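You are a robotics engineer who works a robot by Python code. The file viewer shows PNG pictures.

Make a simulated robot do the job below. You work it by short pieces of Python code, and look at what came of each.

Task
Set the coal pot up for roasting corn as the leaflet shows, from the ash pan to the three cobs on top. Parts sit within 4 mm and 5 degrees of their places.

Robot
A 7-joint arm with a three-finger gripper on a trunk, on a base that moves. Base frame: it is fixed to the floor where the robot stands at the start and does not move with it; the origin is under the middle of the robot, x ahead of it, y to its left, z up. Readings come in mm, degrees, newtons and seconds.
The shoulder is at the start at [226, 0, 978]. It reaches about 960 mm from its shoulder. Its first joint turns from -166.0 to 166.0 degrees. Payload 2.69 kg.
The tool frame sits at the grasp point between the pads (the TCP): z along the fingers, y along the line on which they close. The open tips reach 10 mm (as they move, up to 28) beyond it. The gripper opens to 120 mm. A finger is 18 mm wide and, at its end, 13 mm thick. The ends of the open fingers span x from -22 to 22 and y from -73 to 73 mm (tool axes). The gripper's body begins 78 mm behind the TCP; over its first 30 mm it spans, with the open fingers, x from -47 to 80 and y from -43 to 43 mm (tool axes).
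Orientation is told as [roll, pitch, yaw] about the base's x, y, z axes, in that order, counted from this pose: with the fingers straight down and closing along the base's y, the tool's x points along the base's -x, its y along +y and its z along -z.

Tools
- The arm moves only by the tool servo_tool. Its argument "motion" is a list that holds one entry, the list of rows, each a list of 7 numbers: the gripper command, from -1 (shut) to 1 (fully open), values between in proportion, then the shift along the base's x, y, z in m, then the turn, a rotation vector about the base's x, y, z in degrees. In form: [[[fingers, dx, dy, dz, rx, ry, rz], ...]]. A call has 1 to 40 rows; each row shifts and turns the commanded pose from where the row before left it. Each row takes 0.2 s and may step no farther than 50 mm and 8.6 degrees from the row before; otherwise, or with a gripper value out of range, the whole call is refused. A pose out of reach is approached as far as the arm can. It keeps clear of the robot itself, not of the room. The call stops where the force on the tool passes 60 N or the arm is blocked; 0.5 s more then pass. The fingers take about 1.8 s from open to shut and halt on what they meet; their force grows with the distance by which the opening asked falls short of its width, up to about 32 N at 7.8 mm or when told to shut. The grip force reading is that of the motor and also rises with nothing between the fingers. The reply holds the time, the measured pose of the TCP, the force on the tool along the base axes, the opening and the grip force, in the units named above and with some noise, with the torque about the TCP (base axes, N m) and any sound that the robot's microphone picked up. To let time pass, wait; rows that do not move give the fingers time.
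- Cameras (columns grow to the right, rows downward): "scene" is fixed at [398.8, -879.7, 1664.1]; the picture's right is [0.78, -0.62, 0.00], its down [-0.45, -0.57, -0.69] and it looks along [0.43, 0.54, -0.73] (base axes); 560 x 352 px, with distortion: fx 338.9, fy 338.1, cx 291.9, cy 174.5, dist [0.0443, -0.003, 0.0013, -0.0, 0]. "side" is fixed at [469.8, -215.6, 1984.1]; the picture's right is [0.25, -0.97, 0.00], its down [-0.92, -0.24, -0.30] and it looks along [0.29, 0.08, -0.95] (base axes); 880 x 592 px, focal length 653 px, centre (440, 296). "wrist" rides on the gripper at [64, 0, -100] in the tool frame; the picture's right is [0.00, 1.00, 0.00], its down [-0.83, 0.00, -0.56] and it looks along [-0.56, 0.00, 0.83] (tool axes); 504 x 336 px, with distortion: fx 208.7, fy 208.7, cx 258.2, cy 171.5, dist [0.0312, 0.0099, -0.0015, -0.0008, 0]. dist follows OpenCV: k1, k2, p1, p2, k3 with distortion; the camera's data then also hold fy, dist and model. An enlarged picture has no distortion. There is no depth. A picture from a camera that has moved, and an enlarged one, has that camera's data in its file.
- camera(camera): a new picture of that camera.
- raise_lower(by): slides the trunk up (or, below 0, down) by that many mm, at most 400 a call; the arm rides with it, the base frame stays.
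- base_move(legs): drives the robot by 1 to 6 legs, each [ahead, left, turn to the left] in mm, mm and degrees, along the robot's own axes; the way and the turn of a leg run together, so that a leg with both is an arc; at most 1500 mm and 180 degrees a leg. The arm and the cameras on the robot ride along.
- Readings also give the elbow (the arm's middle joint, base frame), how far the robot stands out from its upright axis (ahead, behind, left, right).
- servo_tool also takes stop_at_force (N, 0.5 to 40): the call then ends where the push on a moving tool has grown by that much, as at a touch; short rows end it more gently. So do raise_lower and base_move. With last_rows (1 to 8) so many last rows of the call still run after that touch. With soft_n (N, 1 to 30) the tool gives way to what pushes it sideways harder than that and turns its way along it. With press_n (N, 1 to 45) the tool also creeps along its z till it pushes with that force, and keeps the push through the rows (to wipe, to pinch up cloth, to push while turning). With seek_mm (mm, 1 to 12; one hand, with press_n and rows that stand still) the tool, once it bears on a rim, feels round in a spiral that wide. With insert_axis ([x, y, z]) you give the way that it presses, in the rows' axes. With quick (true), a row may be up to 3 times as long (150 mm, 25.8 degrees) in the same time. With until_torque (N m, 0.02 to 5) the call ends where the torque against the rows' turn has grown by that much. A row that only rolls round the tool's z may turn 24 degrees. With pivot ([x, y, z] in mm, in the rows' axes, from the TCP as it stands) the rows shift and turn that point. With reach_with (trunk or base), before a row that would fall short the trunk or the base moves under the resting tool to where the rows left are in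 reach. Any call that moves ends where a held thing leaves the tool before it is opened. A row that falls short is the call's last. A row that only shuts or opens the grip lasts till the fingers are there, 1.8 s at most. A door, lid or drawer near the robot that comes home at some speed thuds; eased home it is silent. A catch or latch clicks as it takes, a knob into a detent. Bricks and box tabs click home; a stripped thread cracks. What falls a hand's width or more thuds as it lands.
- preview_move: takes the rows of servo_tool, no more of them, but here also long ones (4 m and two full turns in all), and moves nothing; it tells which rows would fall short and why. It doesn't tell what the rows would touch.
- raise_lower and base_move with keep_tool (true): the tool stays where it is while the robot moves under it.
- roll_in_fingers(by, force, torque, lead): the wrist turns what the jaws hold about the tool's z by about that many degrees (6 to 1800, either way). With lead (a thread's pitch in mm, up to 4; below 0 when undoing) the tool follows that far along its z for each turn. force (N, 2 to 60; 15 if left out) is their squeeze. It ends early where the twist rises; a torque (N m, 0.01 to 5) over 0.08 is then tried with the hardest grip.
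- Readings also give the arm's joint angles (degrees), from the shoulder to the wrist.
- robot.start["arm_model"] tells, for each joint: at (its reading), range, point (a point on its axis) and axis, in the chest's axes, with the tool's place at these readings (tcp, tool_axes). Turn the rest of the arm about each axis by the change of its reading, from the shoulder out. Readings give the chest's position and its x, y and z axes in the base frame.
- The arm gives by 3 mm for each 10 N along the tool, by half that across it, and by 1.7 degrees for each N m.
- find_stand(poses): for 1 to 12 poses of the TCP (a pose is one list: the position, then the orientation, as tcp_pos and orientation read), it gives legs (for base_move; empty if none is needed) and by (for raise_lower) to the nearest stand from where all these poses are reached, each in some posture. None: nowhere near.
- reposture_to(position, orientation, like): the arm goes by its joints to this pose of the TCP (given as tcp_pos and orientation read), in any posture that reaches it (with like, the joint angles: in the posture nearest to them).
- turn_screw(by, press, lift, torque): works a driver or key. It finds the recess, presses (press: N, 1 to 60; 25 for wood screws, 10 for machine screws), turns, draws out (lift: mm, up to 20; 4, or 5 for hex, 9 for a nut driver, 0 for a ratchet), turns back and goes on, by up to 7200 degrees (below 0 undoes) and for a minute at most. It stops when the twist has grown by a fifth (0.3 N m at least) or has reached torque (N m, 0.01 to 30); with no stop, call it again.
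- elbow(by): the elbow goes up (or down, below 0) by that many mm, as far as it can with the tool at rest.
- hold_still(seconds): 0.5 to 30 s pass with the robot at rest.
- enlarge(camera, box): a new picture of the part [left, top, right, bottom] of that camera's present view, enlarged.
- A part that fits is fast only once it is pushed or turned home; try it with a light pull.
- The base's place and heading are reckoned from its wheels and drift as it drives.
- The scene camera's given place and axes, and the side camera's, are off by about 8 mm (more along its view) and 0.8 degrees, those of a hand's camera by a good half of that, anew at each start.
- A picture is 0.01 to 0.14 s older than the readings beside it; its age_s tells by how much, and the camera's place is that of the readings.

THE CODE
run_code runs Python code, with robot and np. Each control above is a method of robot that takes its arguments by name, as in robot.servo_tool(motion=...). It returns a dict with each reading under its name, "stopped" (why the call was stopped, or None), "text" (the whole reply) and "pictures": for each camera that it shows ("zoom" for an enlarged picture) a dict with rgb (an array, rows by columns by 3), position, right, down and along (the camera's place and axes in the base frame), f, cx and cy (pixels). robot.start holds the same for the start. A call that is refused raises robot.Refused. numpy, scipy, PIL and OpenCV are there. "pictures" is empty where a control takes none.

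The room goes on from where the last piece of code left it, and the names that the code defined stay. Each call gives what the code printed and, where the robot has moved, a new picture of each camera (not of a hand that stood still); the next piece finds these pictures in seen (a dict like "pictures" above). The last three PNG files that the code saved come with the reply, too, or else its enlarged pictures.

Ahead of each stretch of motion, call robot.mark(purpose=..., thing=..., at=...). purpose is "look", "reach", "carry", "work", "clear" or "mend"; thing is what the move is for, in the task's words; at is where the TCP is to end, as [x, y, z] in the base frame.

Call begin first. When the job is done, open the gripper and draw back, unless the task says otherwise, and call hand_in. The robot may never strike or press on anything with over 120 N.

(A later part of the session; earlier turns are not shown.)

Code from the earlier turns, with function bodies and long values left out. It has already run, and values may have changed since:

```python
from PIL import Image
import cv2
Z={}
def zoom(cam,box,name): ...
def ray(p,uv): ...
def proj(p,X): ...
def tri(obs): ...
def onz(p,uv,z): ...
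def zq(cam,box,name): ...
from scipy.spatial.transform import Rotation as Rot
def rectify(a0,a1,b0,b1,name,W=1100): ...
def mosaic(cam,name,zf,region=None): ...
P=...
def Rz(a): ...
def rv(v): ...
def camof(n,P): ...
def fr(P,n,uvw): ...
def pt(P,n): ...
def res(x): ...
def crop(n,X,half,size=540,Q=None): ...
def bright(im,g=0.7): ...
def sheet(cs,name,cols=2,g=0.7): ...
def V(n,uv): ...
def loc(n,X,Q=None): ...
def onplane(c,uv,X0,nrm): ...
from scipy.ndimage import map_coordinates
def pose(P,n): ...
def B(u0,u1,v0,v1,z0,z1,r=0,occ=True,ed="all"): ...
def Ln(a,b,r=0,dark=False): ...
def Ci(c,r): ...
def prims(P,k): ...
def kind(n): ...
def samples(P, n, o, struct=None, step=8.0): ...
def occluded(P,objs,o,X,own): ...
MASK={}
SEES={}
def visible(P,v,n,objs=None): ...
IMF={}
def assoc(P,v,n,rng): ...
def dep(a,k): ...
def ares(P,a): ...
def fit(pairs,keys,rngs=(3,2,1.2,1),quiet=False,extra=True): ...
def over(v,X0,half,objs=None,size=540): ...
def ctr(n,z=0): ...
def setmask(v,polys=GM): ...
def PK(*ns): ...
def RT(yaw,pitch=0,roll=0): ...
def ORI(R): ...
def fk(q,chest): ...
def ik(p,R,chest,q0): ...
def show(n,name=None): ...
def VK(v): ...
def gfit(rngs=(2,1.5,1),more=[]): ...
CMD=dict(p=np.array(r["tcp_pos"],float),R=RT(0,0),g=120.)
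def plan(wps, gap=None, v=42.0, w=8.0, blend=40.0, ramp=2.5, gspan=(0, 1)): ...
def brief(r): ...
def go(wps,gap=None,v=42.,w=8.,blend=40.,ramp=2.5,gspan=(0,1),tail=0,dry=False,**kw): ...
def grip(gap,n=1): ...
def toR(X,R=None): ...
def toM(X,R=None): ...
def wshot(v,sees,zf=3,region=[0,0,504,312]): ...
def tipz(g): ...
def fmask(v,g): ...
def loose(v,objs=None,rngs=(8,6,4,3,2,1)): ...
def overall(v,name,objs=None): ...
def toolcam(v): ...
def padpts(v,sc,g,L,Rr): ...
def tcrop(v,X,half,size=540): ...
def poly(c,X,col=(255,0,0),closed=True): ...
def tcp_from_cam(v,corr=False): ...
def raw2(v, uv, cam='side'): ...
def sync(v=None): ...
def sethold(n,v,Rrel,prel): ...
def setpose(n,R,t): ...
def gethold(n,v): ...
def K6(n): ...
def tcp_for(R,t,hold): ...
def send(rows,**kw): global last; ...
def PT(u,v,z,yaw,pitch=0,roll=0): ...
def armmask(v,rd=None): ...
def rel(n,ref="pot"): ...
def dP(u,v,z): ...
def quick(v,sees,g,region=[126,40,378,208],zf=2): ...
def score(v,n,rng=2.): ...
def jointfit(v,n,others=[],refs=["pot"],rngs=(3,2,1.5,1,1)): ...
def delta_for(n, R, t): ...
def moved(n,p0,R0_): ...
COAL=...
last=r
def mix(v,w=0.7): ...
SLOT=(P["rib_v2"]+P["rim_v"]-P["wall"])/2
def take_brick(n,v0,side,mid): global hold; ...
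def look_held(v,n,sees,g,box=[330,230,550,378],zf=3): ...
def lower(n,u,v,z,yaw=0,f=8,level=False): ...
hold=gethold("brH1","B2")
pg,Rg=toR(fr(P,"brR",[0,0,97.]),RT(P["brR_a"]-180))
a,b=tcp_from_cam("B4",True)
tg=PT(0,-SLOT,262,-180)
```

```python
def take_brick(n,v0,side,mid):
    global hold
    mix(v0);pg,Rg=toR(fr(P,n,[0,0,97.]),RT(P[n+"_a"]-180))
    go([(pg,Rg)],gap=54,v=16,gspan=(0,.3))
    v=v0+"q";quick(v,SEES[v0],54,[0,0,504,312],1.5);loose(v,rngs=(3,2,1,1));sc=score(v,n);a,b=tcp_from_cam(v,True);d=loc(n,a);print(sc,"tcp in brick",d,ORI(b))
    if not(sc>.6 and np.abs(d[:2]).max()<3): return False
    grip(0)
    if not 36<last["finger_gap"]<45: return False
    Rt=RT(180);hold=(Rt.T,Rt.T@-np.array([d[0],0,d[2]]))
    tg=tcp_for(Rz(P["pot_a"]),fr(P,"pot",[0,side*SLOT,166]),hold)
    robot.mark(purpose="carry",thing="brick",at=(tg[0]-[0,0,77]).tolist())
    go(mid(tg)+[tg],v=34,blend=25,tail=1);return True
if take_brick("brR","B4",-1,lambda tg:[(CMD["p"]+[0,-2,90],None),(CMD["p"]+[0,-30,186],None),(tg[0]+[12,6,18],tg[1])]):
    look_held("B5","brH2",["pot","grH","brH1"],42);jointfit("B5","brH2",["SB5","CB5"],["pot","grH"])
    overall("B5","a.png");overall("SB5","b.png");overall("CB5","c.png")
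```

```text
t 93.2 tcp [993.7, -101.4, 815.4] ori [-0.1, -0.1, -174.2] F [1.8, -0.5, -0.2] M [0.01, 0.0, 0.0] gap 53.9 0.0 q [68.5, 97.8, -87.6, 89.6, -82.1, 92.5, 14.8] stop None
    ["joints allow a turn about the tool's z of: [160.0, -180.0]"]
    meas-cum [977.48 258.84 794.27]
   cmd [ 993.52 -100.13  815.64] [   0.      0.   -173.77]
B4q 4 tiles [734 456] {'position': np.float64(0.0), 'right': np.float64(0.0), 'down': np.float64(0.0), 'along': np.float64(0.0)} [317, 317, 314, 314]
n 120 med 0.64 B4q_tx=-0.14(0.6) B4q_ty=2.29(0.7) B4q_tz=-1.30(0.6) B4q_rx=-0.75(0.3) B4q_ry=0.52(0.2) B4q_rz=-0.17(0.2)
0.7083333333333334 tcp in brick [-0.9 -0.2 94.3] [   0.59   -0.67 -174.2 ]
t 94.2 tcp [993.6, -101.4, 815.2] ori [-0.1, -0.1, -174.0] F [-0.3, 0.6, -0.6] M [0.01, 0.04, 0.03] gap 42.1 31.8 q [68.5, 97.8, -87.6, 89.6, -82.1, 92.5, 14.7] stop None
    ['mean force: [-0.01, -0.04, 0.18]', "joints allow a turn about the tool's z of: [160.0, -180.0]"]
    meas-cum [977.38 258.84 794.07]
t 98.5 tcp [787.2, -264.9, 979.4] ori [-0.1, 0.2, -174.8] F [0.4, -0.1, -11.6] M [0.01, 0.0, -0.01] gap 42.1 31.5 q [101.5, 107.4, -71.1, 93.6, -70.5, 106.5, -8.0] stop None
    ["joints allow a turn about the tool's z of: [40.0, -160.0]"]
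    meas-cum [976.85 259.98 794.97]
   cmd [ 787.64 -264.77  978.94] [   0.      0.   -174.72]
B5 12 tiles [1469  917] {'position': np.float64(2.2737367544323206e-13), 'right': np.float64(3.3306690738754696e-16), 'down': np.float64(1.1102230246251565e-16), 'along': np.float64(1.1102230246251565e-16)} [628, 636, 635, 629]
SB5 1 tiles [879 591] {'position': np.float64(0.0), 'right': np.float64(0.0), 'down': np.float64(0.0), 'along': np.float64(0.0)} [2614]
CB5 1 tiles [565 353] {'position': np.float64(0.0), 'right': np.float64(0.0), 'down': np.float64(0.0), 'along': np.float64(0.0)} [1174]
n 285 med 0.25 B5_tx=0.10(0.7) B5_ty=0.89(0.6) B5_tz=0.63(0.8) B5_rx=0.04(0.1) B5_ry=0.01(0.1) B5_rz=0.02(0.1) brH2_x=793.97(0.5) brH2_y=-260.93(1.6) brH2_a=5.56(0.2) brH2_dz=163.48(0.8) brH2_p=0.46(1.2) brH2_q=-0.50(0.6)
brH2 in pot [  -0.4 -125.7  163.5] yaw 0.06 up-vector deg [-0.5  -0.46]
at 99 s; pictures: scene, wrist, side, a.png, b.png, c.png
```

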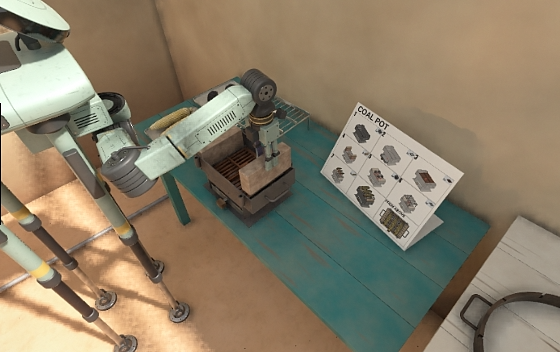

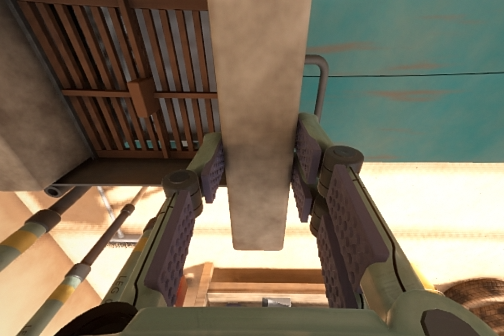

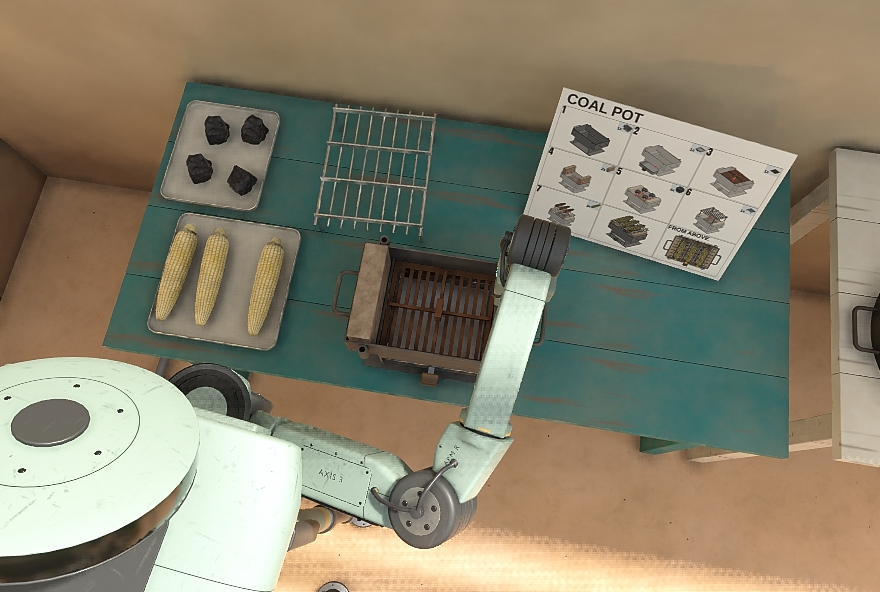

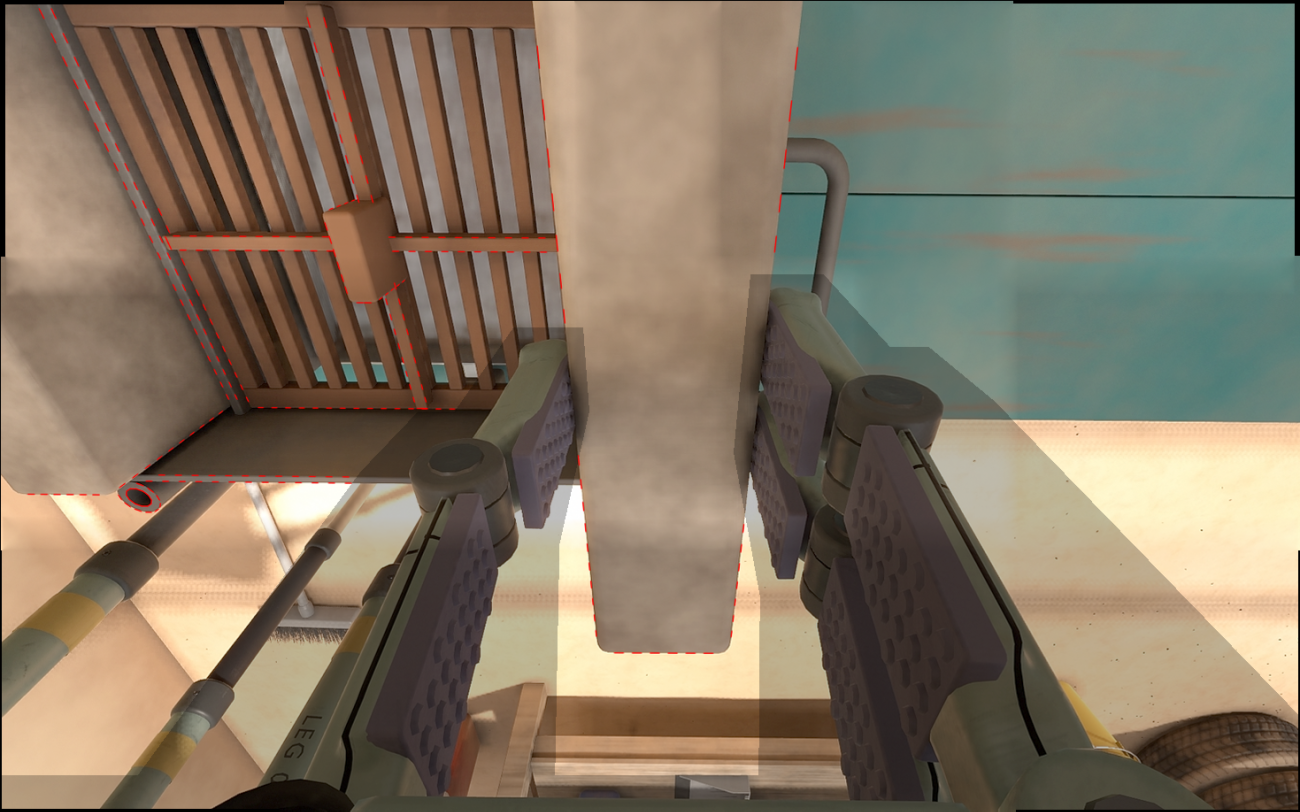

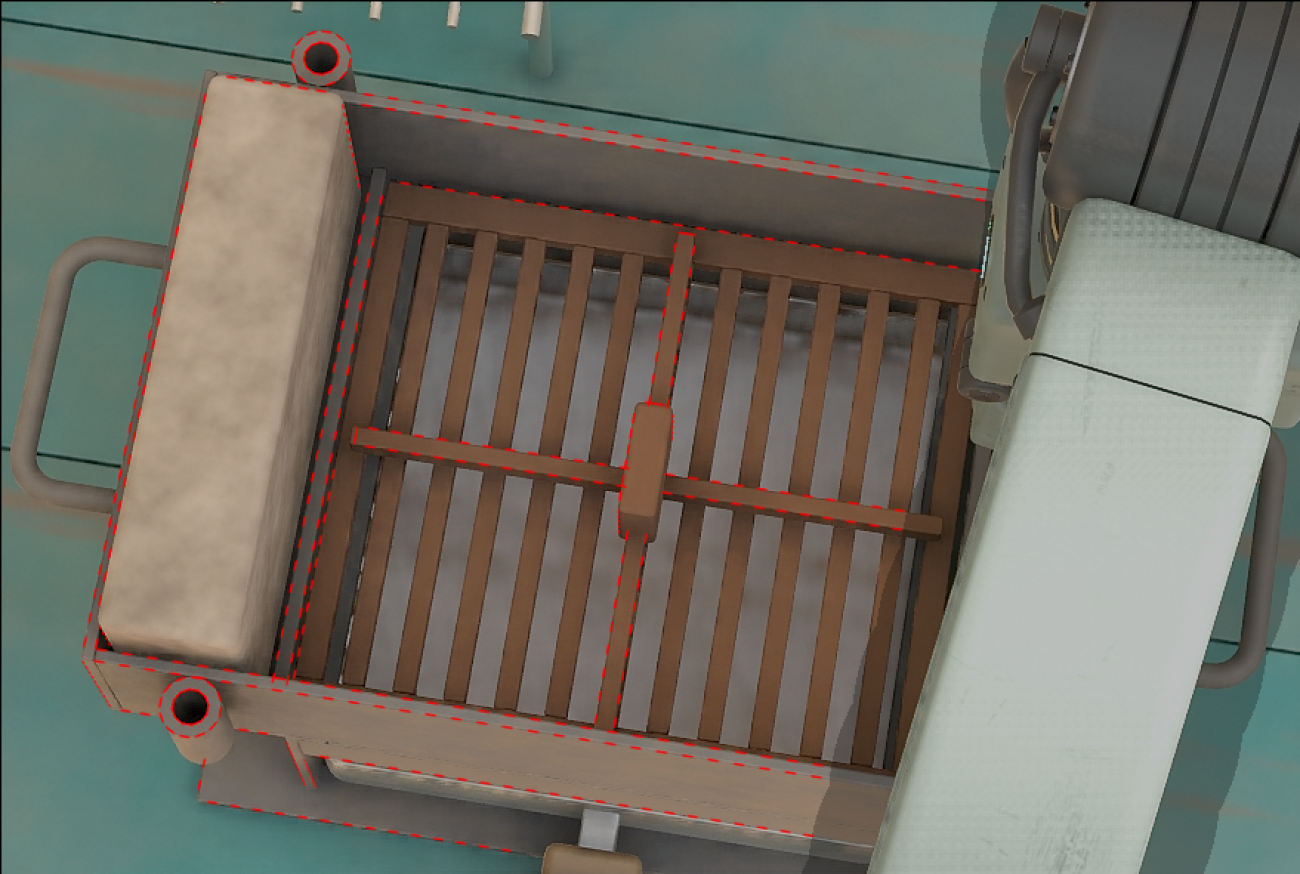

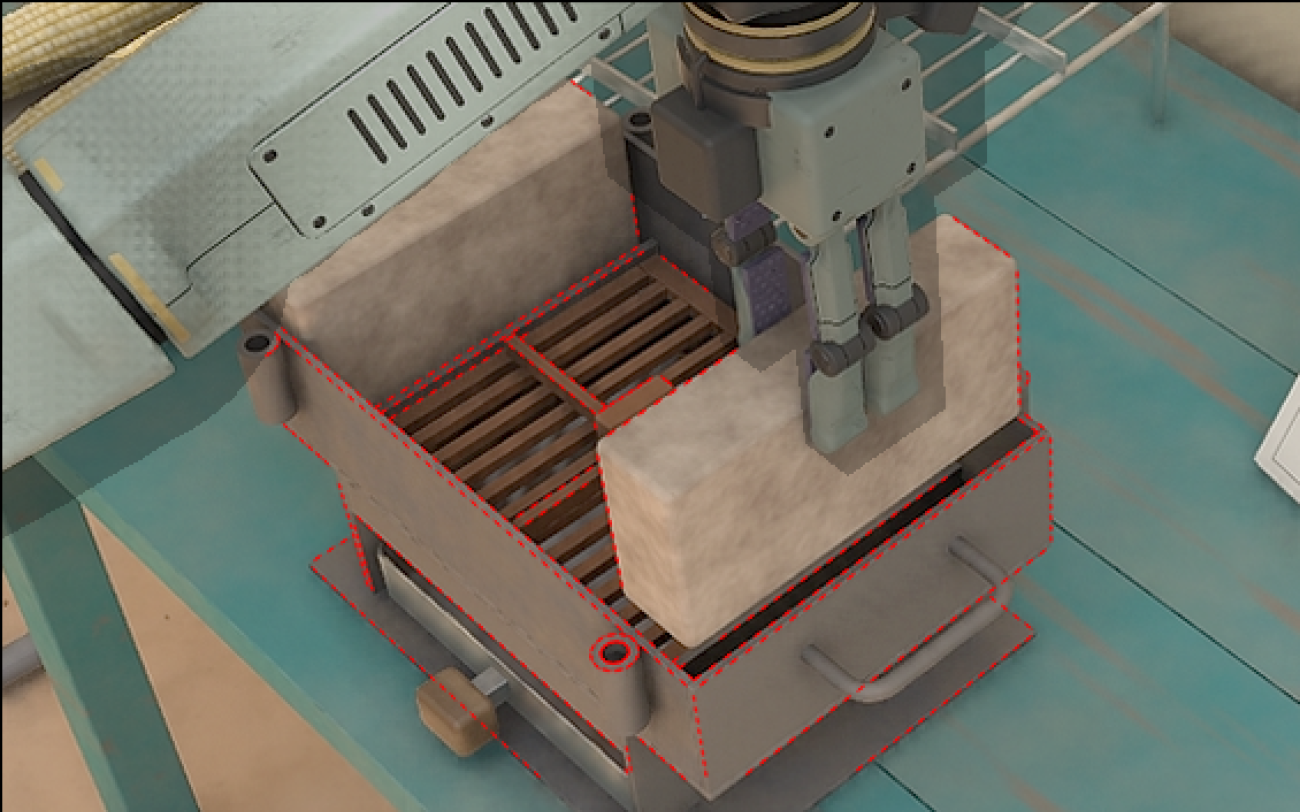

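```python
fit([(v,"brH1") for v in("SB5","CB5","B5")],PK("brH1")+["brH1_dz"],rngs=(2,1,1));rel("brH1")
hold=gethold("brH2","B5")
lower("brH2",0.2,-SLOT+.4,86)
look_held("B6","brH2",["pot","grH","brH1"],42,zf=2);jointfit("B6","brH2",["SB6","CB6"],["pot","grH"]);overall("CB6","c.png")
```

```text
n 67 med 0.18 brH1_x=769.35(0.3) brH1_y=-7.98(0.2) brH1_a=5.65(0.2) brH1_dz=89.10(0.6)
brH1 in pot [ -0.7 128.5  89.1] yaw 0.15 up-vector deg [0. 0.]
t 103.3 tcp [790.3, -267.4, 903.9] ori [0.0, 0.1, -174.8] F [0.3, 1.3, -10.6] M [0.02, 0.02, -0.02] gap 42.1 31.4 q [103.6, 104.8, -78.8, 99.3, -73.4, 98.1, -7.6] stop stopped in row 21: the force on the tool changed by as much as was asked; the commanded pose now lies on the row's line, as far along as the tool got
    ["joints allow a turn about the tool's z of: [70.0, -160.0]", "stopped in row 21: the force on the tool changed by as much as was asked; the commanded pose now lies on the row's line, as far along as the tool got"]
    meas-cum [979.2  259.07 796.95]
B6 6 tiles [981 611] {'position': np.float64(0.0), 'right': np.float64(1.1102230246251565e-16), 'down': np.float64(1.1102230246251565e-16), 'along': np.float64(1.1102230246251565e-16)} [422, 423, 422, 416]
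SB6 1 tiles [879 591] {'position': np.float64(0.0), 'right': np.float64(0.0), 'down': np.float64(0.0), 'along': np.float64(0.0)} [2614]
CB6 1 tiles [565 353] {'position': np.float64(0.0), 'right': np.float64(0.0), 'down': np.float64(0.0), 'along': np.float64(0.0)} [1174]
n 179 med 0.26 B6_tx=0.16(0.7) B6_ty=0.39(0.8) B6_tz=0.73(0.8) B6_rx=0.03(0.2) B6_ry=0.09(0.2) B6_rz=0.02(0.1) brH2_x=793.57(1.1) brH2_y=-259.41(5.3) brH2_a=5.60(0.3) brH2_dz=90.16(1.1) brH2_p=5.10(4.0) brH2_q=0.03(0.8)
brH2 in pot [  -0.7 -124.1   90.2] yaw 0.1 up-vector deg [ 0.04 -5.1 ]
at 103 s; pictures: scene, wrist, side, c.png
```

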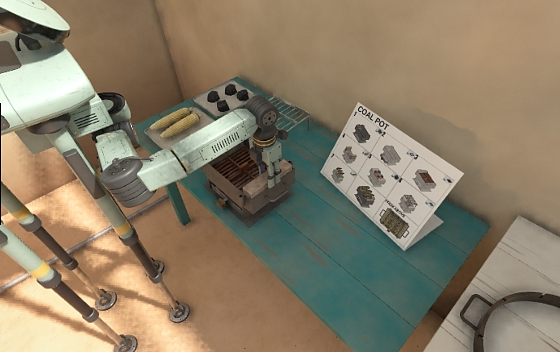

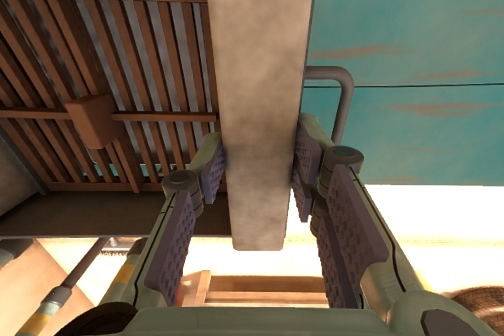

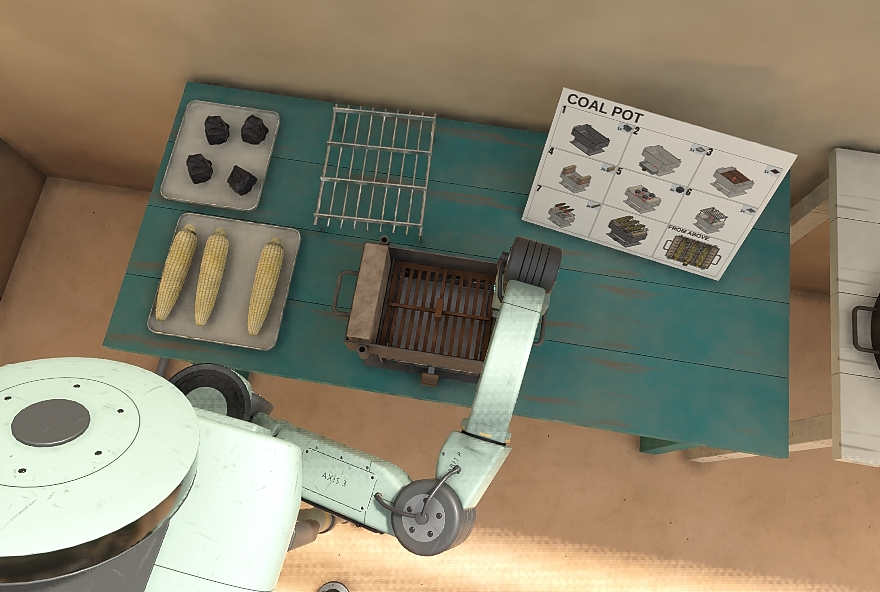

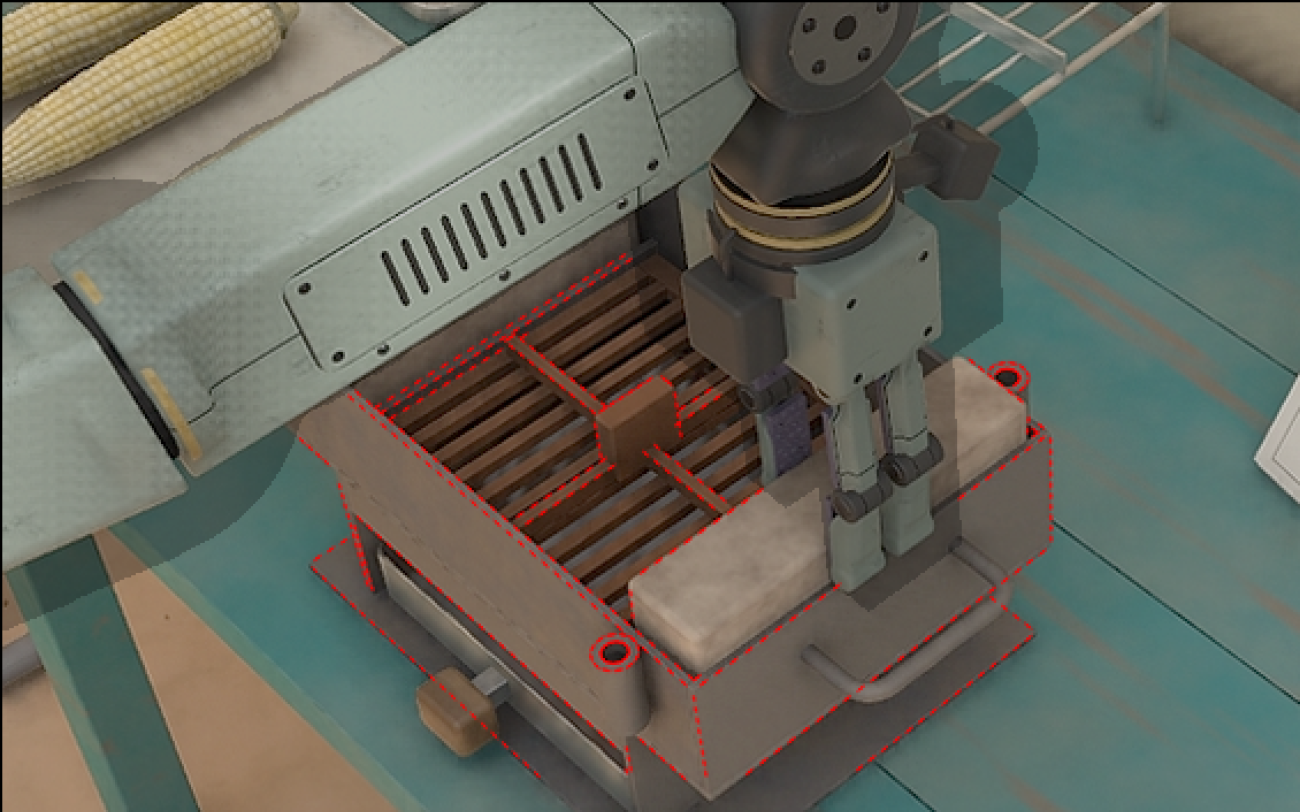

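```python
sethold("brH2","B6",*hold);P["brH2_p"]=P["brH2_q"]=0.
fit([(v,"brH2") for v in("CB6","B6")],PK("brH2")+["brH2_dz"],rngs=(2,2,1,1));rel("brH2")
mosaic("scene","Cc",6,[180,70,273,128]);mosaic("side","Sc",6,[150,100,296,198])
def darkmask(v,thr=75):
    im=Z[v]["rgb"].astype(int);return ((im.max(2)<thr+25)&(np.abs(im[...,1]-im[...,0])<14))
import matplotlib;matplotlib.use("Agg");import matplotlib.pyplot as plt
def hull(c0,views,half=42,z=(1,55),res=1.):
    xs=np.arange(-half,half+.1,res);zs=np.arange(z[0],z[1],res)
    G=np.stack(np.meshgrid(xs+c0[0],xs+c0[1],zs+P["zt"],indexing="ij"),-1).reshape(-1,3);keep=np.ones(len(G),bool)
    for v in views:
        c=camof(v,P);m=DM[v];q=proj(c,G).astype(int);ins=(q[:,0]>8)&(q[:,0]<m.shape[1]-8)&(q[:,1]>8)&(q[:,1]<m.shape[0]-8)
        k=np.ones(len(G),bool);k[ins]=m[q[ins,1],q[ins,0]];keep&=k
    from scipy.ndimage import label
    K=keep.reshape(len(xs),len(xs),len(zs));L,n=label(K);l=L[len(xs)//2,len(xs)//2,len(zs)//3]
    return G[(L==l).ravel()]
DM={}
def mkdm(v,thr=75):
    m=cv2.morphologyEx(darkmask(v,thr).astype(np.uint8),cv2.MORPH_CLOSE,np.ones((9,9),np.uint8))>0
    DM[v]=m|MASK[v] if v in MASK else m
for v in("Sc","Cc","W0","B0","B1"): mkdm(v)
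HU=[hull(c[0],list(DM)) for c in COAL]
def plothull(Hs,name):
    fig,ax=plt.subplots(2,len(Hs),figsize=(4*len(Hs),8),squeeze=False)
    for i,H in enumerate(Hs):
        for z0,col in((4,"k"),(12,"b"),(20,"g"),(28,"orange"),(35,"r")):
            s=H[np.abs(H[:,2]-P["zt"]-z0)<.6]
            if len(s)>3: h=cv2.convexHull(s[:,:2].astype(np.float32))[:,0];h=np.vstack([h,h[:1]]);ax[0,i].plot(-h[:,1],h[:,0],col)
        ax[0,i].set_aspect("equal");ax[0,i].grid();s=H[(H[:,2]-P["zt"]>8)&(H[:,2]-P["zt"]<36)];ys=np.arange(-90,91,3)
        ax[1,i].plot(ys,[np.ptp(s@Rz(y)[:,1]) for y in ys]);ax[1,i].grid();print(i,H.mean(0),H[:,2].max()-P["zt"])
    plt.tight_layout();plt.savefig(name,dpi=80);plt.close()
plothull(HU,"a.png")
sheet([crop("Cc",c[0],45,360) for c in COAL],"b.png",4,g=.5)
```

```text
n 54 med 0.24 brH2_x=794.81(0.8) brH2_y=-266.35(0.2) brH2_a=5.56(0.2) brH2_dz=89.17(0.6)
brH2 in pot [  -0.1 -131.2   89.2] yaw 0.06 up-vector deg [0. 0.]
Cc 1 tiles [566 353] {'position': np.float64(0.0), 'right': np.float64(0.0), 'down': np.float64(0.0), 'along': np.float64(0.0)} [2011]
Sc 1 tiles [882 593] {'position': np.float64(0.0), 'right': np.float64(0.0), 'down': np.float64(0.0), 'along': np.float64(0.0)} [3907]
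Traceback (most recent call last):
  File "code49", line 7, in <module>
    import matplotlib;matplotlib.use("Agg");import matplotlib.pyplot as plt
    ^^^^^^^^^^^^^^^^^
ModuleNotFoundError: No module named 'matplotlib'
at 103 s; pictures: 448_zoom.png, 449_zoom.png
```

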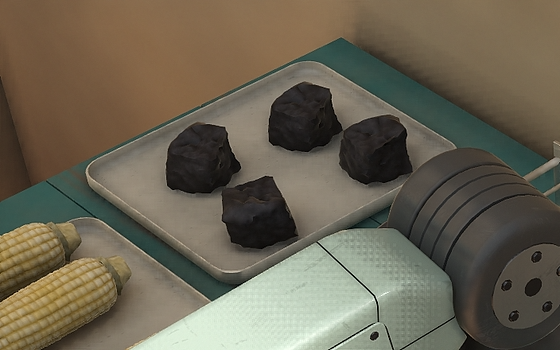

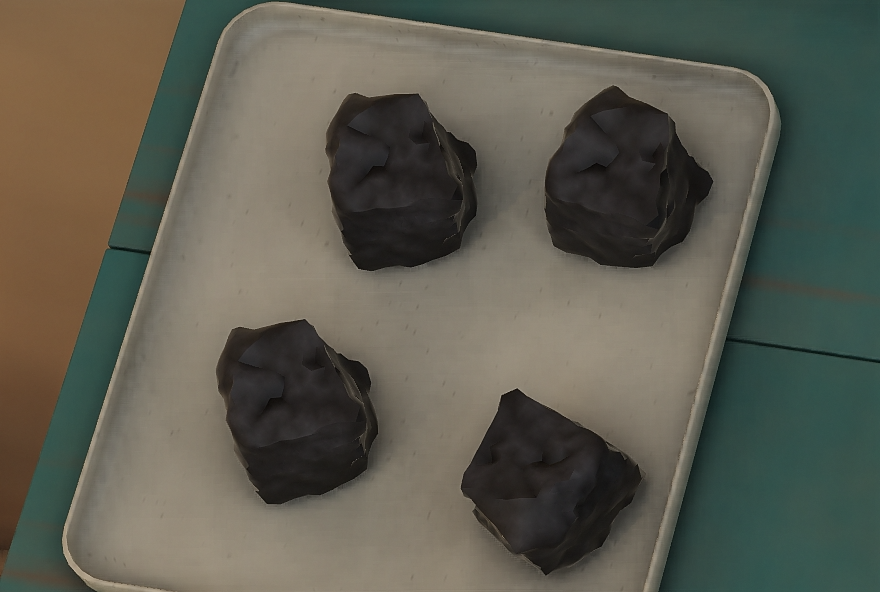

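```python
wshot("B6",["tb","pot","grH","brH1","brH2"],zf=3);fmask("B6",42);loose("B6",["tb","pot","grH"],rngs=(3,2,1,1));sethold("brH2","B6",*hold);P["brH2_p"]=P["brH2_q"]=0.
fit([(v,"brH2") for v in("B6",)],PK("brH2")+["brH2_dz"],rngs=(2,2,1,1));rel("brH2")
overall("B6","c.png")
def hull(c0,views,half=42,z=(1,55),res=1.):
    xs=np.arange(-half,half+.1,res);zs=np.arange(z[0],z[1],res)
    G=np.stack(np.meshgrid(xs+c0[0],xs+c0[1],zs+P["zt"],indexing="ij"),-1).reshape(-1,3);keep=np.ones(len(G),bool)
    for v in views:
        c=camof(v,P);m=DM[v];q=proj(c,G).astype(int);ins=(q[:,0]>12)&(q[:,0]<m.shape[1]-12)&(q[:,1]>12)&(q[:,1]<m.shape[0]-12)
        k=np.ones(len(G),bool);k[ins]=m[q[ins,1],q[ins,0]];keep&=k
    from scipy.ndimage import label
    K=keep.reshape(len(xs),len(xs),len(zs));L,n=label(K);l=L[len(xs)//2,len(xs)//2,len(zs)//3]
    return G[(L==l).ravel()]
DM={}
def mkdm(v,thr=75):
    m=cv2.morphologyEx(darkmask(v,thr).astype(np.uint8),cv2.MORPH_CLOSE,np.ones((9,9),np.uint8))>0
    DM[v]=m|MASK[v] if v in MASK else m
for v in("Sc","Cc","W0","B0","B1"): mkdm(v)
HU=[hull(c[0],list(DM)) for c in COAL]
def plothull(Hs,name,z0s=(4,12,20,28,35)):
    ims=[]
    for i,H in enumerate(Hs):
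        im=np.full((360,360,3),255,np.uint8);c=H.mean(0)
        for k in range(-4,5): cv2.line(im,(180+40*k,0),(180+40*k,360),(215,215,215));cv2.line(im,(0,180+40*k),(360,180+40*k),(215,215,215))
        for z0,col in zip(z0s,((0,0,0),(0,0,255),(0,160,0),(255,160,0),(255,0,0))):
            s=H[np.abs(H[:,2]-P["zt"]-z0)<.6]
            if len(s)>3: h=cv2.convexHull((180-4*(s[:,1::-1]-c[1::-1])).astype(np.int32));cv2.polylines(im,[h],True,col,1,cv2.LINE_AA)
        s=H[(H[:,2]-P["zt"]>z0s[1]-2)&(H[:,2]-P["zt"]<z0s[-1])];ys=np.arange(-90,90,10)
        print(i,c,H[:,2].max()-P["zt"],{int(y):int(np.ptp(s@Rz(y)[:,1])) for y in ys});ims.append(im)
    sheet(ims,name,len(ims),1)
plothull(HU,"a.png")
```

```text
B6 12 tiles [1469  917] {'position': np.float64(5.684341886080802e-14), 'right': np.float64(1.1102230246251565e-16), 'down': np.float64(1.1102230246251565e-16), 'along': np.float64(2.220446049250313e-16)} [628, 636, 635, 629]
n 162 med 0.24 B6_tx=0.01(0.7) B6_ty=2.47(0.6) B6_tz=0.75(0.7) B6_rx=-0.00(0.1) B6_ry=0.09(0.2) B6_rz=0.07(0.1)
n 34 med 0.18 brH2_x=795.40(1.5) brH2_y=-264.35(0.2) brH2_a=5.66(0.2) brH2_dz=89.60(1.0)
brH2 in pot [   0.7 -129.2   89.6] yaw 0.16 up-vector deg [0. 0.]
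0 [972.87 345.96 741.46] 54.0 {-90: 62, -80: 64, -70: 68, -60: 68, -50: 67, -40: 65, -30: 64, -20: 63, -10: 61, 0: 61, 10: 60, 20: 60, 30: 61, 40: 60, 50: 58, 60: 57, 70: 56, 80: 58}
1 [979.93 442.07 741.8 ] 54.0 {-90: 60, -80: 58, -70: 54, -60: 54, -50: 57, -40: 60, -30: 62, -20: 63, -10: 63, 0: 62, 10: 59, 20: 54, 30: 49, 40: 52, 50: 55, 60: 57, 70: 59, 80: 60}
2 [1097.49  361.97  741.47] 54.0 {-90: 68, -80: 73, -70: 77, -60: 80, -50: 81, -40: 80, -30: 78, -20: 75, -10: 71, 0: 66, 10: 60, 20: 58, 30: 60, 40: 62, 50: 63, 60: 63, 70: 62, 80: 65}
3 [1077.01  439.97  741.82] 54.0 {-90: 69, -80: 71, -70: 75, -60: 81, -50: 85, -40: 87, -30: 87, -20: 85, -10: 80, 0: 73, 10: 64, 20: 54, 30: 52, 40: 57, 50: 61, 60: 62, 70: 63, 80: 65}
at 103 s; pictures: c.png, a.png
```

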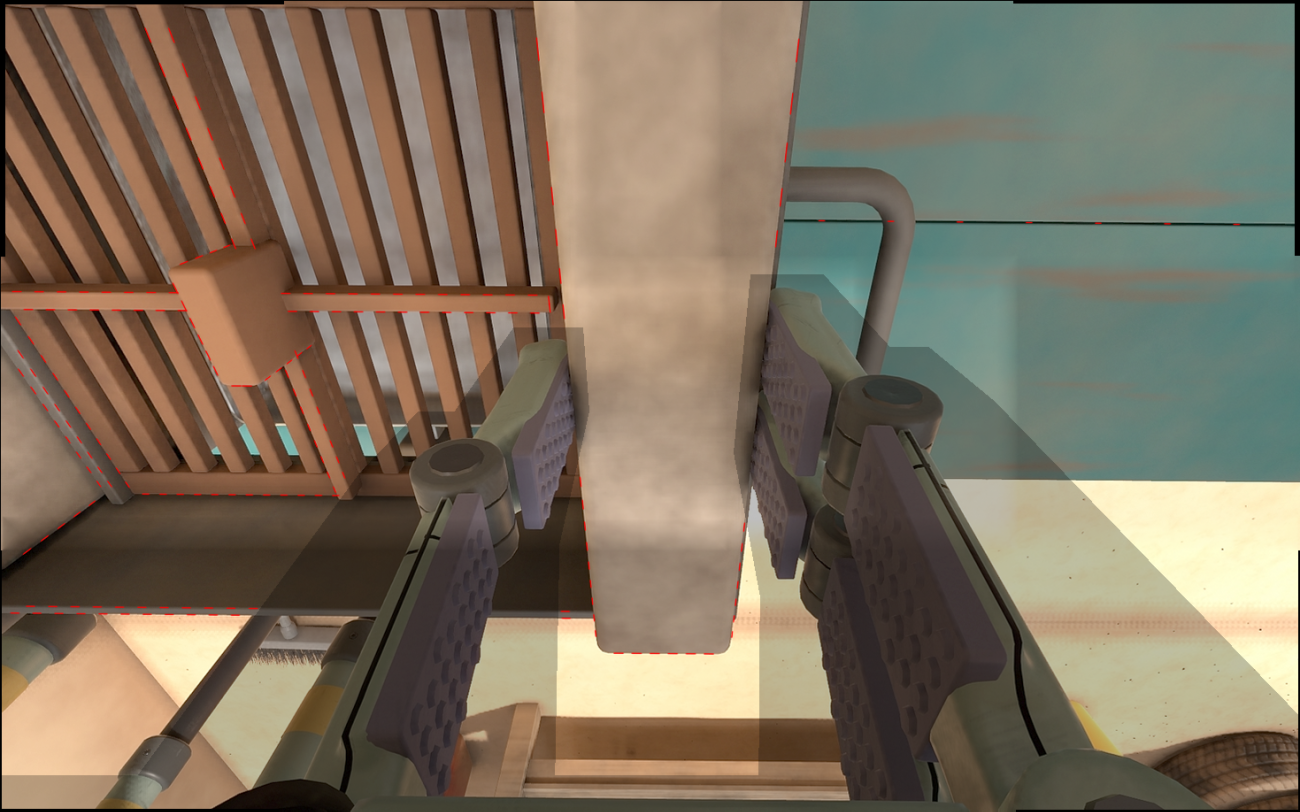

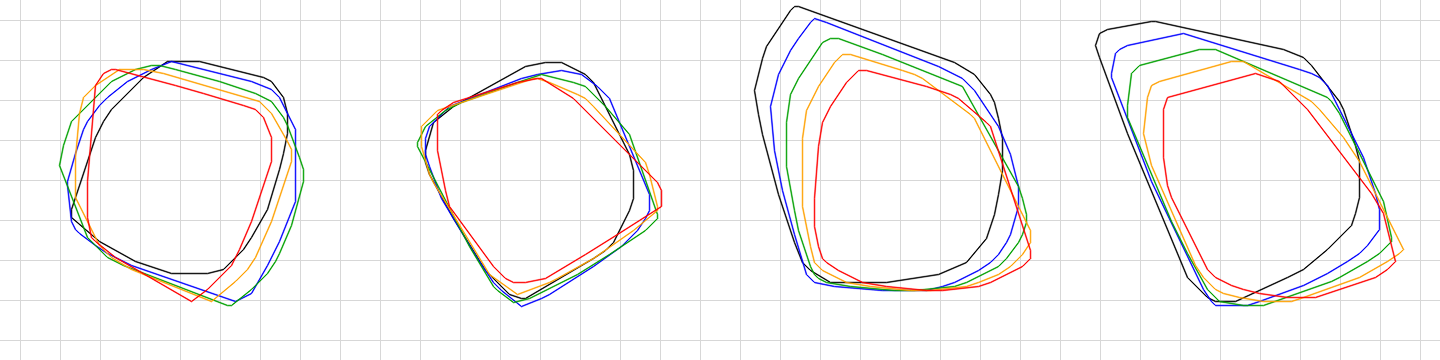

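```python
c=toolcam("W2");s=Z["W2"]["rgb"].shape[1]/1300
print("knuckle",onplane(c,np.array((347,478))*s,[10.5,0,0],np.array([1.,0,0])),onplane(c,np.array((1012,418))*s,[23.5,0,0],np.array([1.,0,0])))
robot.mark(purpose="clear",thing="brick",at=(CMD["p"]+[0,0,40]).tolist())
grip(58)
pg,Rg=toR([1098,361,P["zt"]+42],RT(8-180))
robot.mark(purpose="reach",thing="coal",at=pg.tolist())
go([(CMD["p"]+[0,0,55],None),([900,-60,960],RT(-174)),(pg+[-10,-25,125],Rg),(pg+[0,0,85],Rg)],gap=70,blend=22)
wshot("K1",["tb"],zf=3);fmask("K1",70);overall("K1","a.png")
mosaic("side","S11",4,[330,230,550,378]);SEES["S11"]=["pot","grH","brH1","brH2"];armmask("S11")
mosaic("scene","C11",4,[180,120,320,208]);SEES["C11"]=["pot","grH","brH1","brH2"];armmask("C11")
fit([(v,"brH2") for v in("S11","C11")],PK("brH2")+["brH2_dz"],rngs=(1.5,1,1));rel("brH2");overall("S11","b.png")
```

```text
knuckle [ 10.5  -48.63 -28.34] [ 23.5   47.42 -30.22]
t 104.8 tcp [789.2, -268.3, 903.5] ori [0.0, 0.1, -174.8] F [-0.2, -0.6, -0.4] M [0.0, 0.01, -0.01] gap 57.6 0.1 q [103.5, 104.7, -79.0, 99.2, -73.5, 98.0, -7.6] stop None
    ['mean force: [-0.02, 0.21, -1.28]', "joints allow a turn about the tool's z of: [70.0, -160.0]"]
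    meas-cum [978.1  258.17 796.55]
t 109.5 tcp [1094.2, 356.9, 847.3] ori [0.1, 0.4, -172.4] F [0.5, 0.1, -0.2] M [-0.03, 0.01, -0.04] gap 69.5 0.0 q [9.0, 103.5, -95.3, 60.8, -75.9, 91.9, 43.1] stop None
    ["joints allow a turn about the tool's z of: [130.0, -210.0]"]
    meas-cum [977.11 258.94 797.65]
   cmd [1094.39  358.07  845.64] [   0.      0.   -172.22]
K1 12 tiles [1469  917] {'position': np.float64(2.2737367544323206e-13), 'right': np.float64(1.1102230246251565e-16), 'down': np.float64(2.220446049250313e-16), 'along': np.float64(2.220446049250313e-16)} [628, 636, 635, 629]
S11 1 tiles [879 591] {'position': np.float64(0.0), 'right': np.float64(0.0), 'down': np.float64(0.0), 'along': np.float64(0.0)} [2614]
C11 1 tiles [563 352] {'position': np.float64(0.0), 'right': np.float64(0.0), 'down': np.float64(0.0), 'along': np.float64(0.0)} [1346]
n 76 med 0.2 brH2_x=794.64(0.5) brH2_y=-264.65(0.2) brH2_a=5.68(0.2) brH2_dz=88.91(0.7)
brH2 in pot [  -0.1 -129.5   88.9] yaw 0.18 up-vector deg [0. 0.]
at 109 s; pictures: scene, wrist, side, a.png, b.png
```

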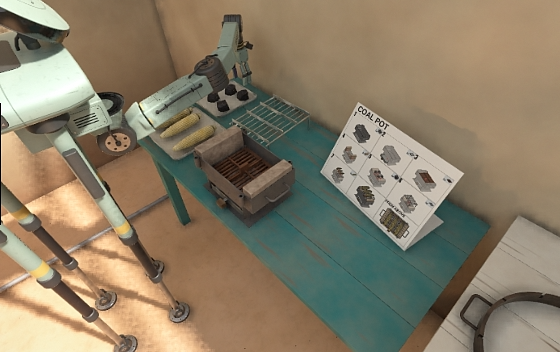

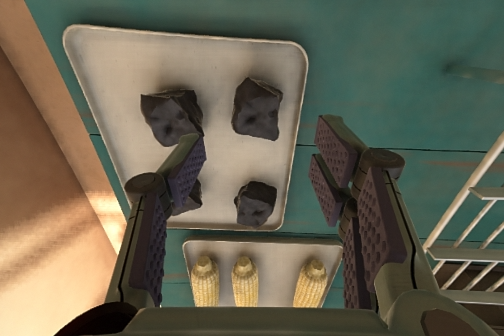

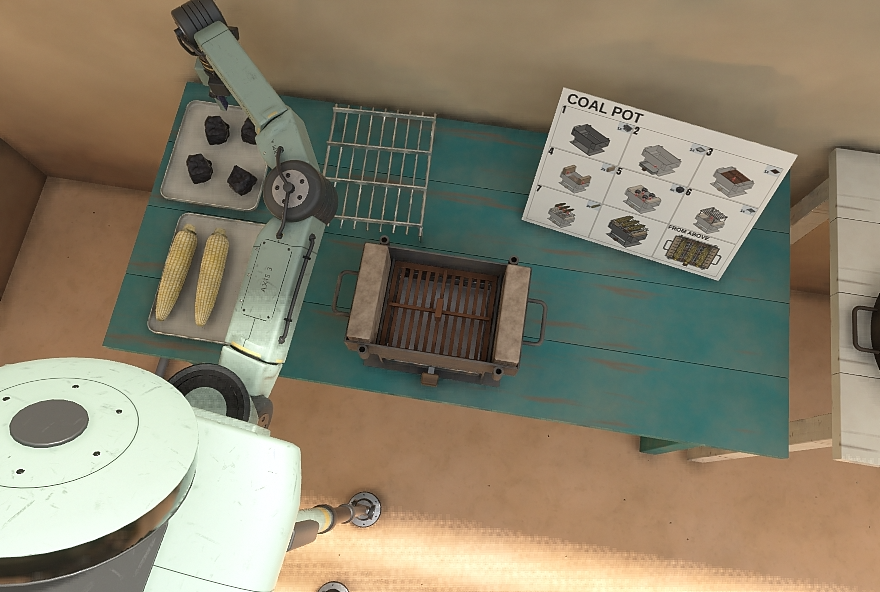

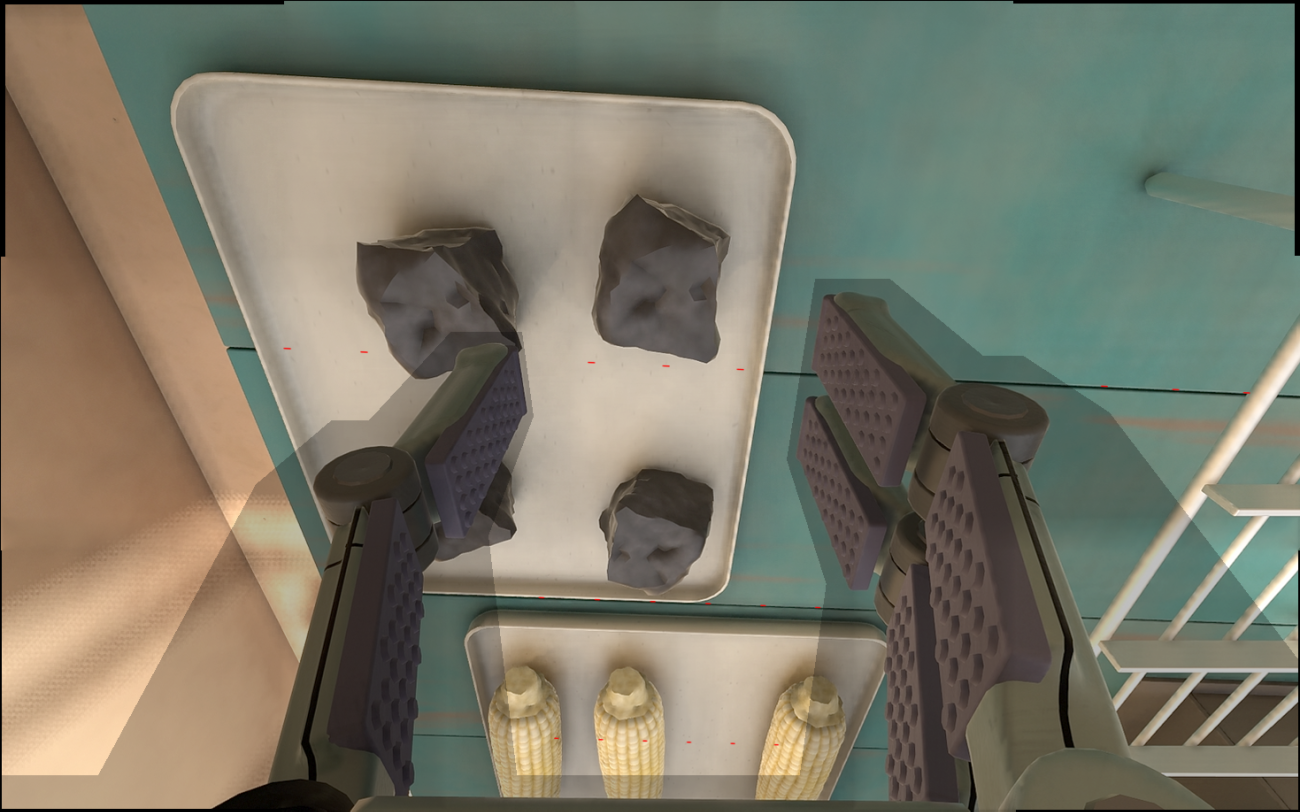

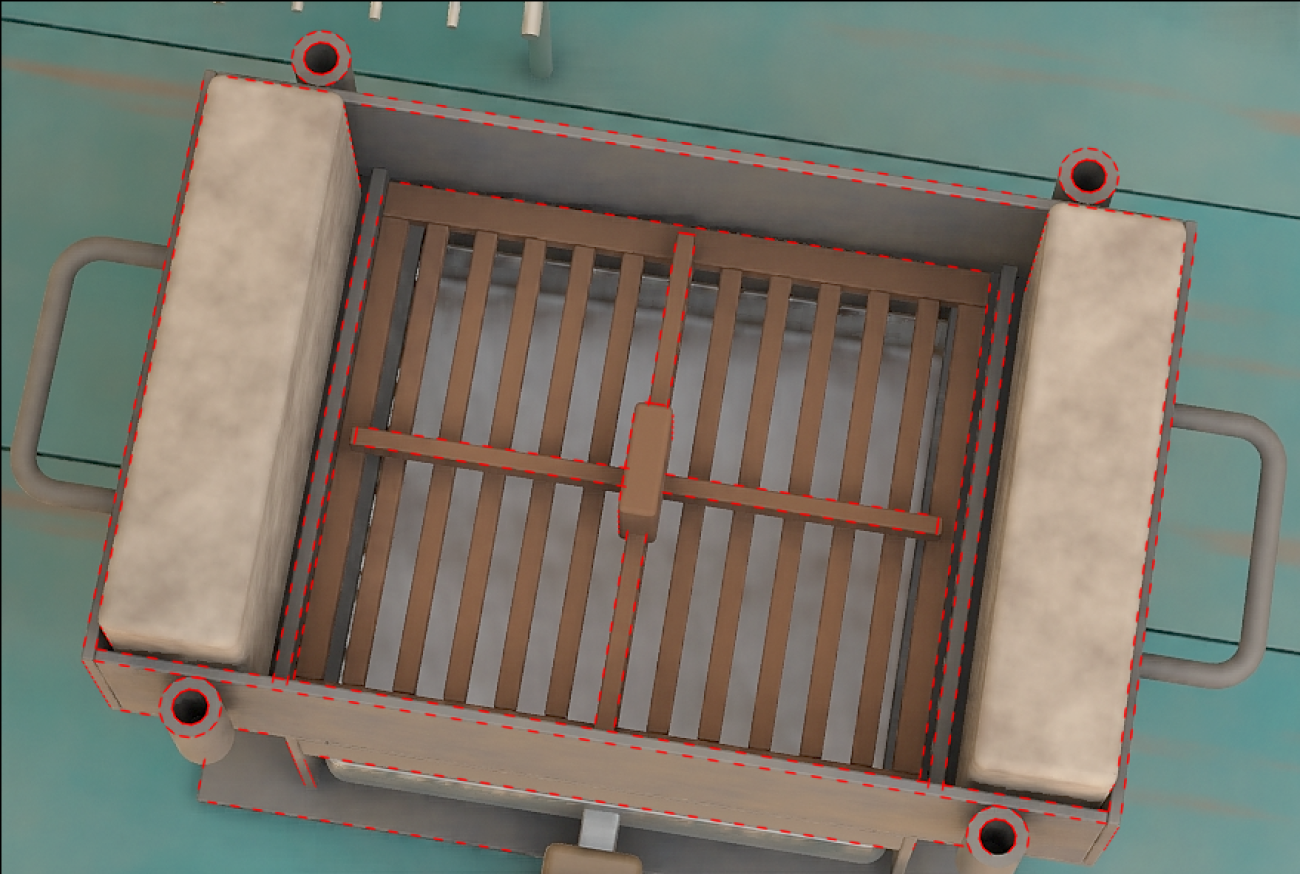

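```python
from scipy.optimize import minimize
from scipy.ndimage import distance_transform_edt as edt
fit([("K1","tb")],VK("K1"),rngs=(2,1));mkdm("K1")
SD={};CC={}
def mksd(v): m=DM[v];SD[v]=(edt(m)-edt(~m)).astype(np.float32);CC[v]=camof(v,P)
for v in DM: mksd(v)
def inside(X,v):
    c=CC[v];q=proj(c,X);H,W=SD[v].shape;d=map_coordinates(SD[v],[q[:,1]-.5,q[:,0]-.5],order=1,mode="nearest")*((X-c["position"])@c["along"])/c["f"]
    return np.where((q[:,0]>12)&(q[:,0]<W-12)&(q[:,1]>12)&(q[:,1]<H-12),d,50)
def grid(res): xs=np.arange(-38,38.1,res);return np.stack(np.meshgrid(xs,xs,np.arange(2,54,res),indexing="ij"),-1).reshape(-1,3)
KP=np.array([[974,346,151],[980,442,30],[1095,361,3],[1075,440,25]],float)
TV=["Sc","Cc","W0","B0","B1","K1"]
def sdk(G,k,views=TV): X=G@Rz(k[2]).T+[k[0],k[1],P["zt"]];return np.min([inside(X,v) for v in views],0)
G=grid(2.);G=G[sdk(G,KP[1])>-3]
for it in range(3):
    for i in(0,2,3):
        oth=np.min([sdk(G,KP[j]) for j in range(4) if j!=i and (it>0 or j==1)],0)
        f=lambda k:-np.sum(1/(1+np.exp(-np.minimum(oth,sdk(G,k))/.5)))
        KP[i]=minimize(f,KP[i],method="Nelder-Mead",options=dict(initial_simplex=KP[i]+np.vstack([np.zeros(3),np.diag([3,3,8])]),xatol=.1,fatol=1)).x
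    print(KP)
G=grid(1.);CH=G[np.min([sdk(G,k) for k in KP],0)>-.9];print(CH.min(0),CH.max(0),CH.mean(0))
plothull([CH+[0,0,P["zt"]]],"a.png",(4,12,22,32,40))
ims=[]
for yaw in(0,90,180,270):
    X=CH@Rz(yaw).T;az,el=np.radians(35),np.radians(30)
    right=np.array([np.sin(az),-np.cos(az),0]);fw=np.array([np.cos(az)*np.cos(el),np.sin(az)*np.cos(el),-np.sin(el)]);dn=np.cross(fw,right)
    D=np.full((300,300),60.,np.float32)
    for p in X[np.argsort(-(X@fw))]: i,j=int(150+3.5*p@dn+60),int(150+3.5*p@right);D[i-2:i+3,j-2:j+3]=p@fw
    Ds=cv2.GaussianBlur(D,(0,0),4);gx,gy=np.gradient(Ds);n=np.stack([gy*3.5,gx*3.5,-np.ones_like(gx)],-1);n/=np.linalg.norm(n,axis=2)[...,None]
    im=np.clip(n@np.array([-.4,-.6,-.7])*200+20,0,255).astype(np.uint8);im[D==60]=255;ims.append(np.dstack([im]*3))
sheet(ims,"b.png",4,1)
i1=rectify(0.59,0.66,0.385,0.465,"t.png",500);i2=rectify(0.76,0.88,0.76,0.93,"t.png",700)
h=max(len(i1),len(i2));Image.fromarray(bright(np.hstack([np.pad(i,((0,h-len(i)),(0,0),(0,0))) for i in(i1,i2)]),.6)).save("t.png")
```

```text
n 9 med 0.16 K1_tx=0.25(0.6) K1_ty=0.02(0.7) K1_tz=-0.17(0.6) K1_rx=0.01(0.1) K1_ry=-0.03(0.1) K1_rz=0.02(0.1)
[[ 973.77  346.41  165.64]
 [ 980.    442.     30.  ]
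 [1095.64  360.45   -2.87]
 [1075.02  438.81   21.38]]
[[ 973.69  346.42  164.64]
 [ 980.    442.     30.  ]
 [1095.07  360.63   -4.07]
 [1075.38  439.     22.21]]
[[ 973.78  346.32  164.27]
 [ 980.    442.     30.  ]
 [1095.08  360.62   -4.12]
 [1075.38  439.01   22.19]]
[-26. -25.   2.] [29. 24. 53.] [ 0.14  0.38 22.6 ]
0 [  0.14   0.38 741.24] 53.0 {-90: 55, -80: 57, -70: 60, -60: 62, -50: 63, -40: 62, -30: 60, -20: 57, -10: 53, 0: 49, 10: 51, 20: 55, 30: 58, 40: 60, 50: 60, 60: 59, 70: 57, 80: 55}
at 109 s; pictures: a.png, b.png, t.png
```

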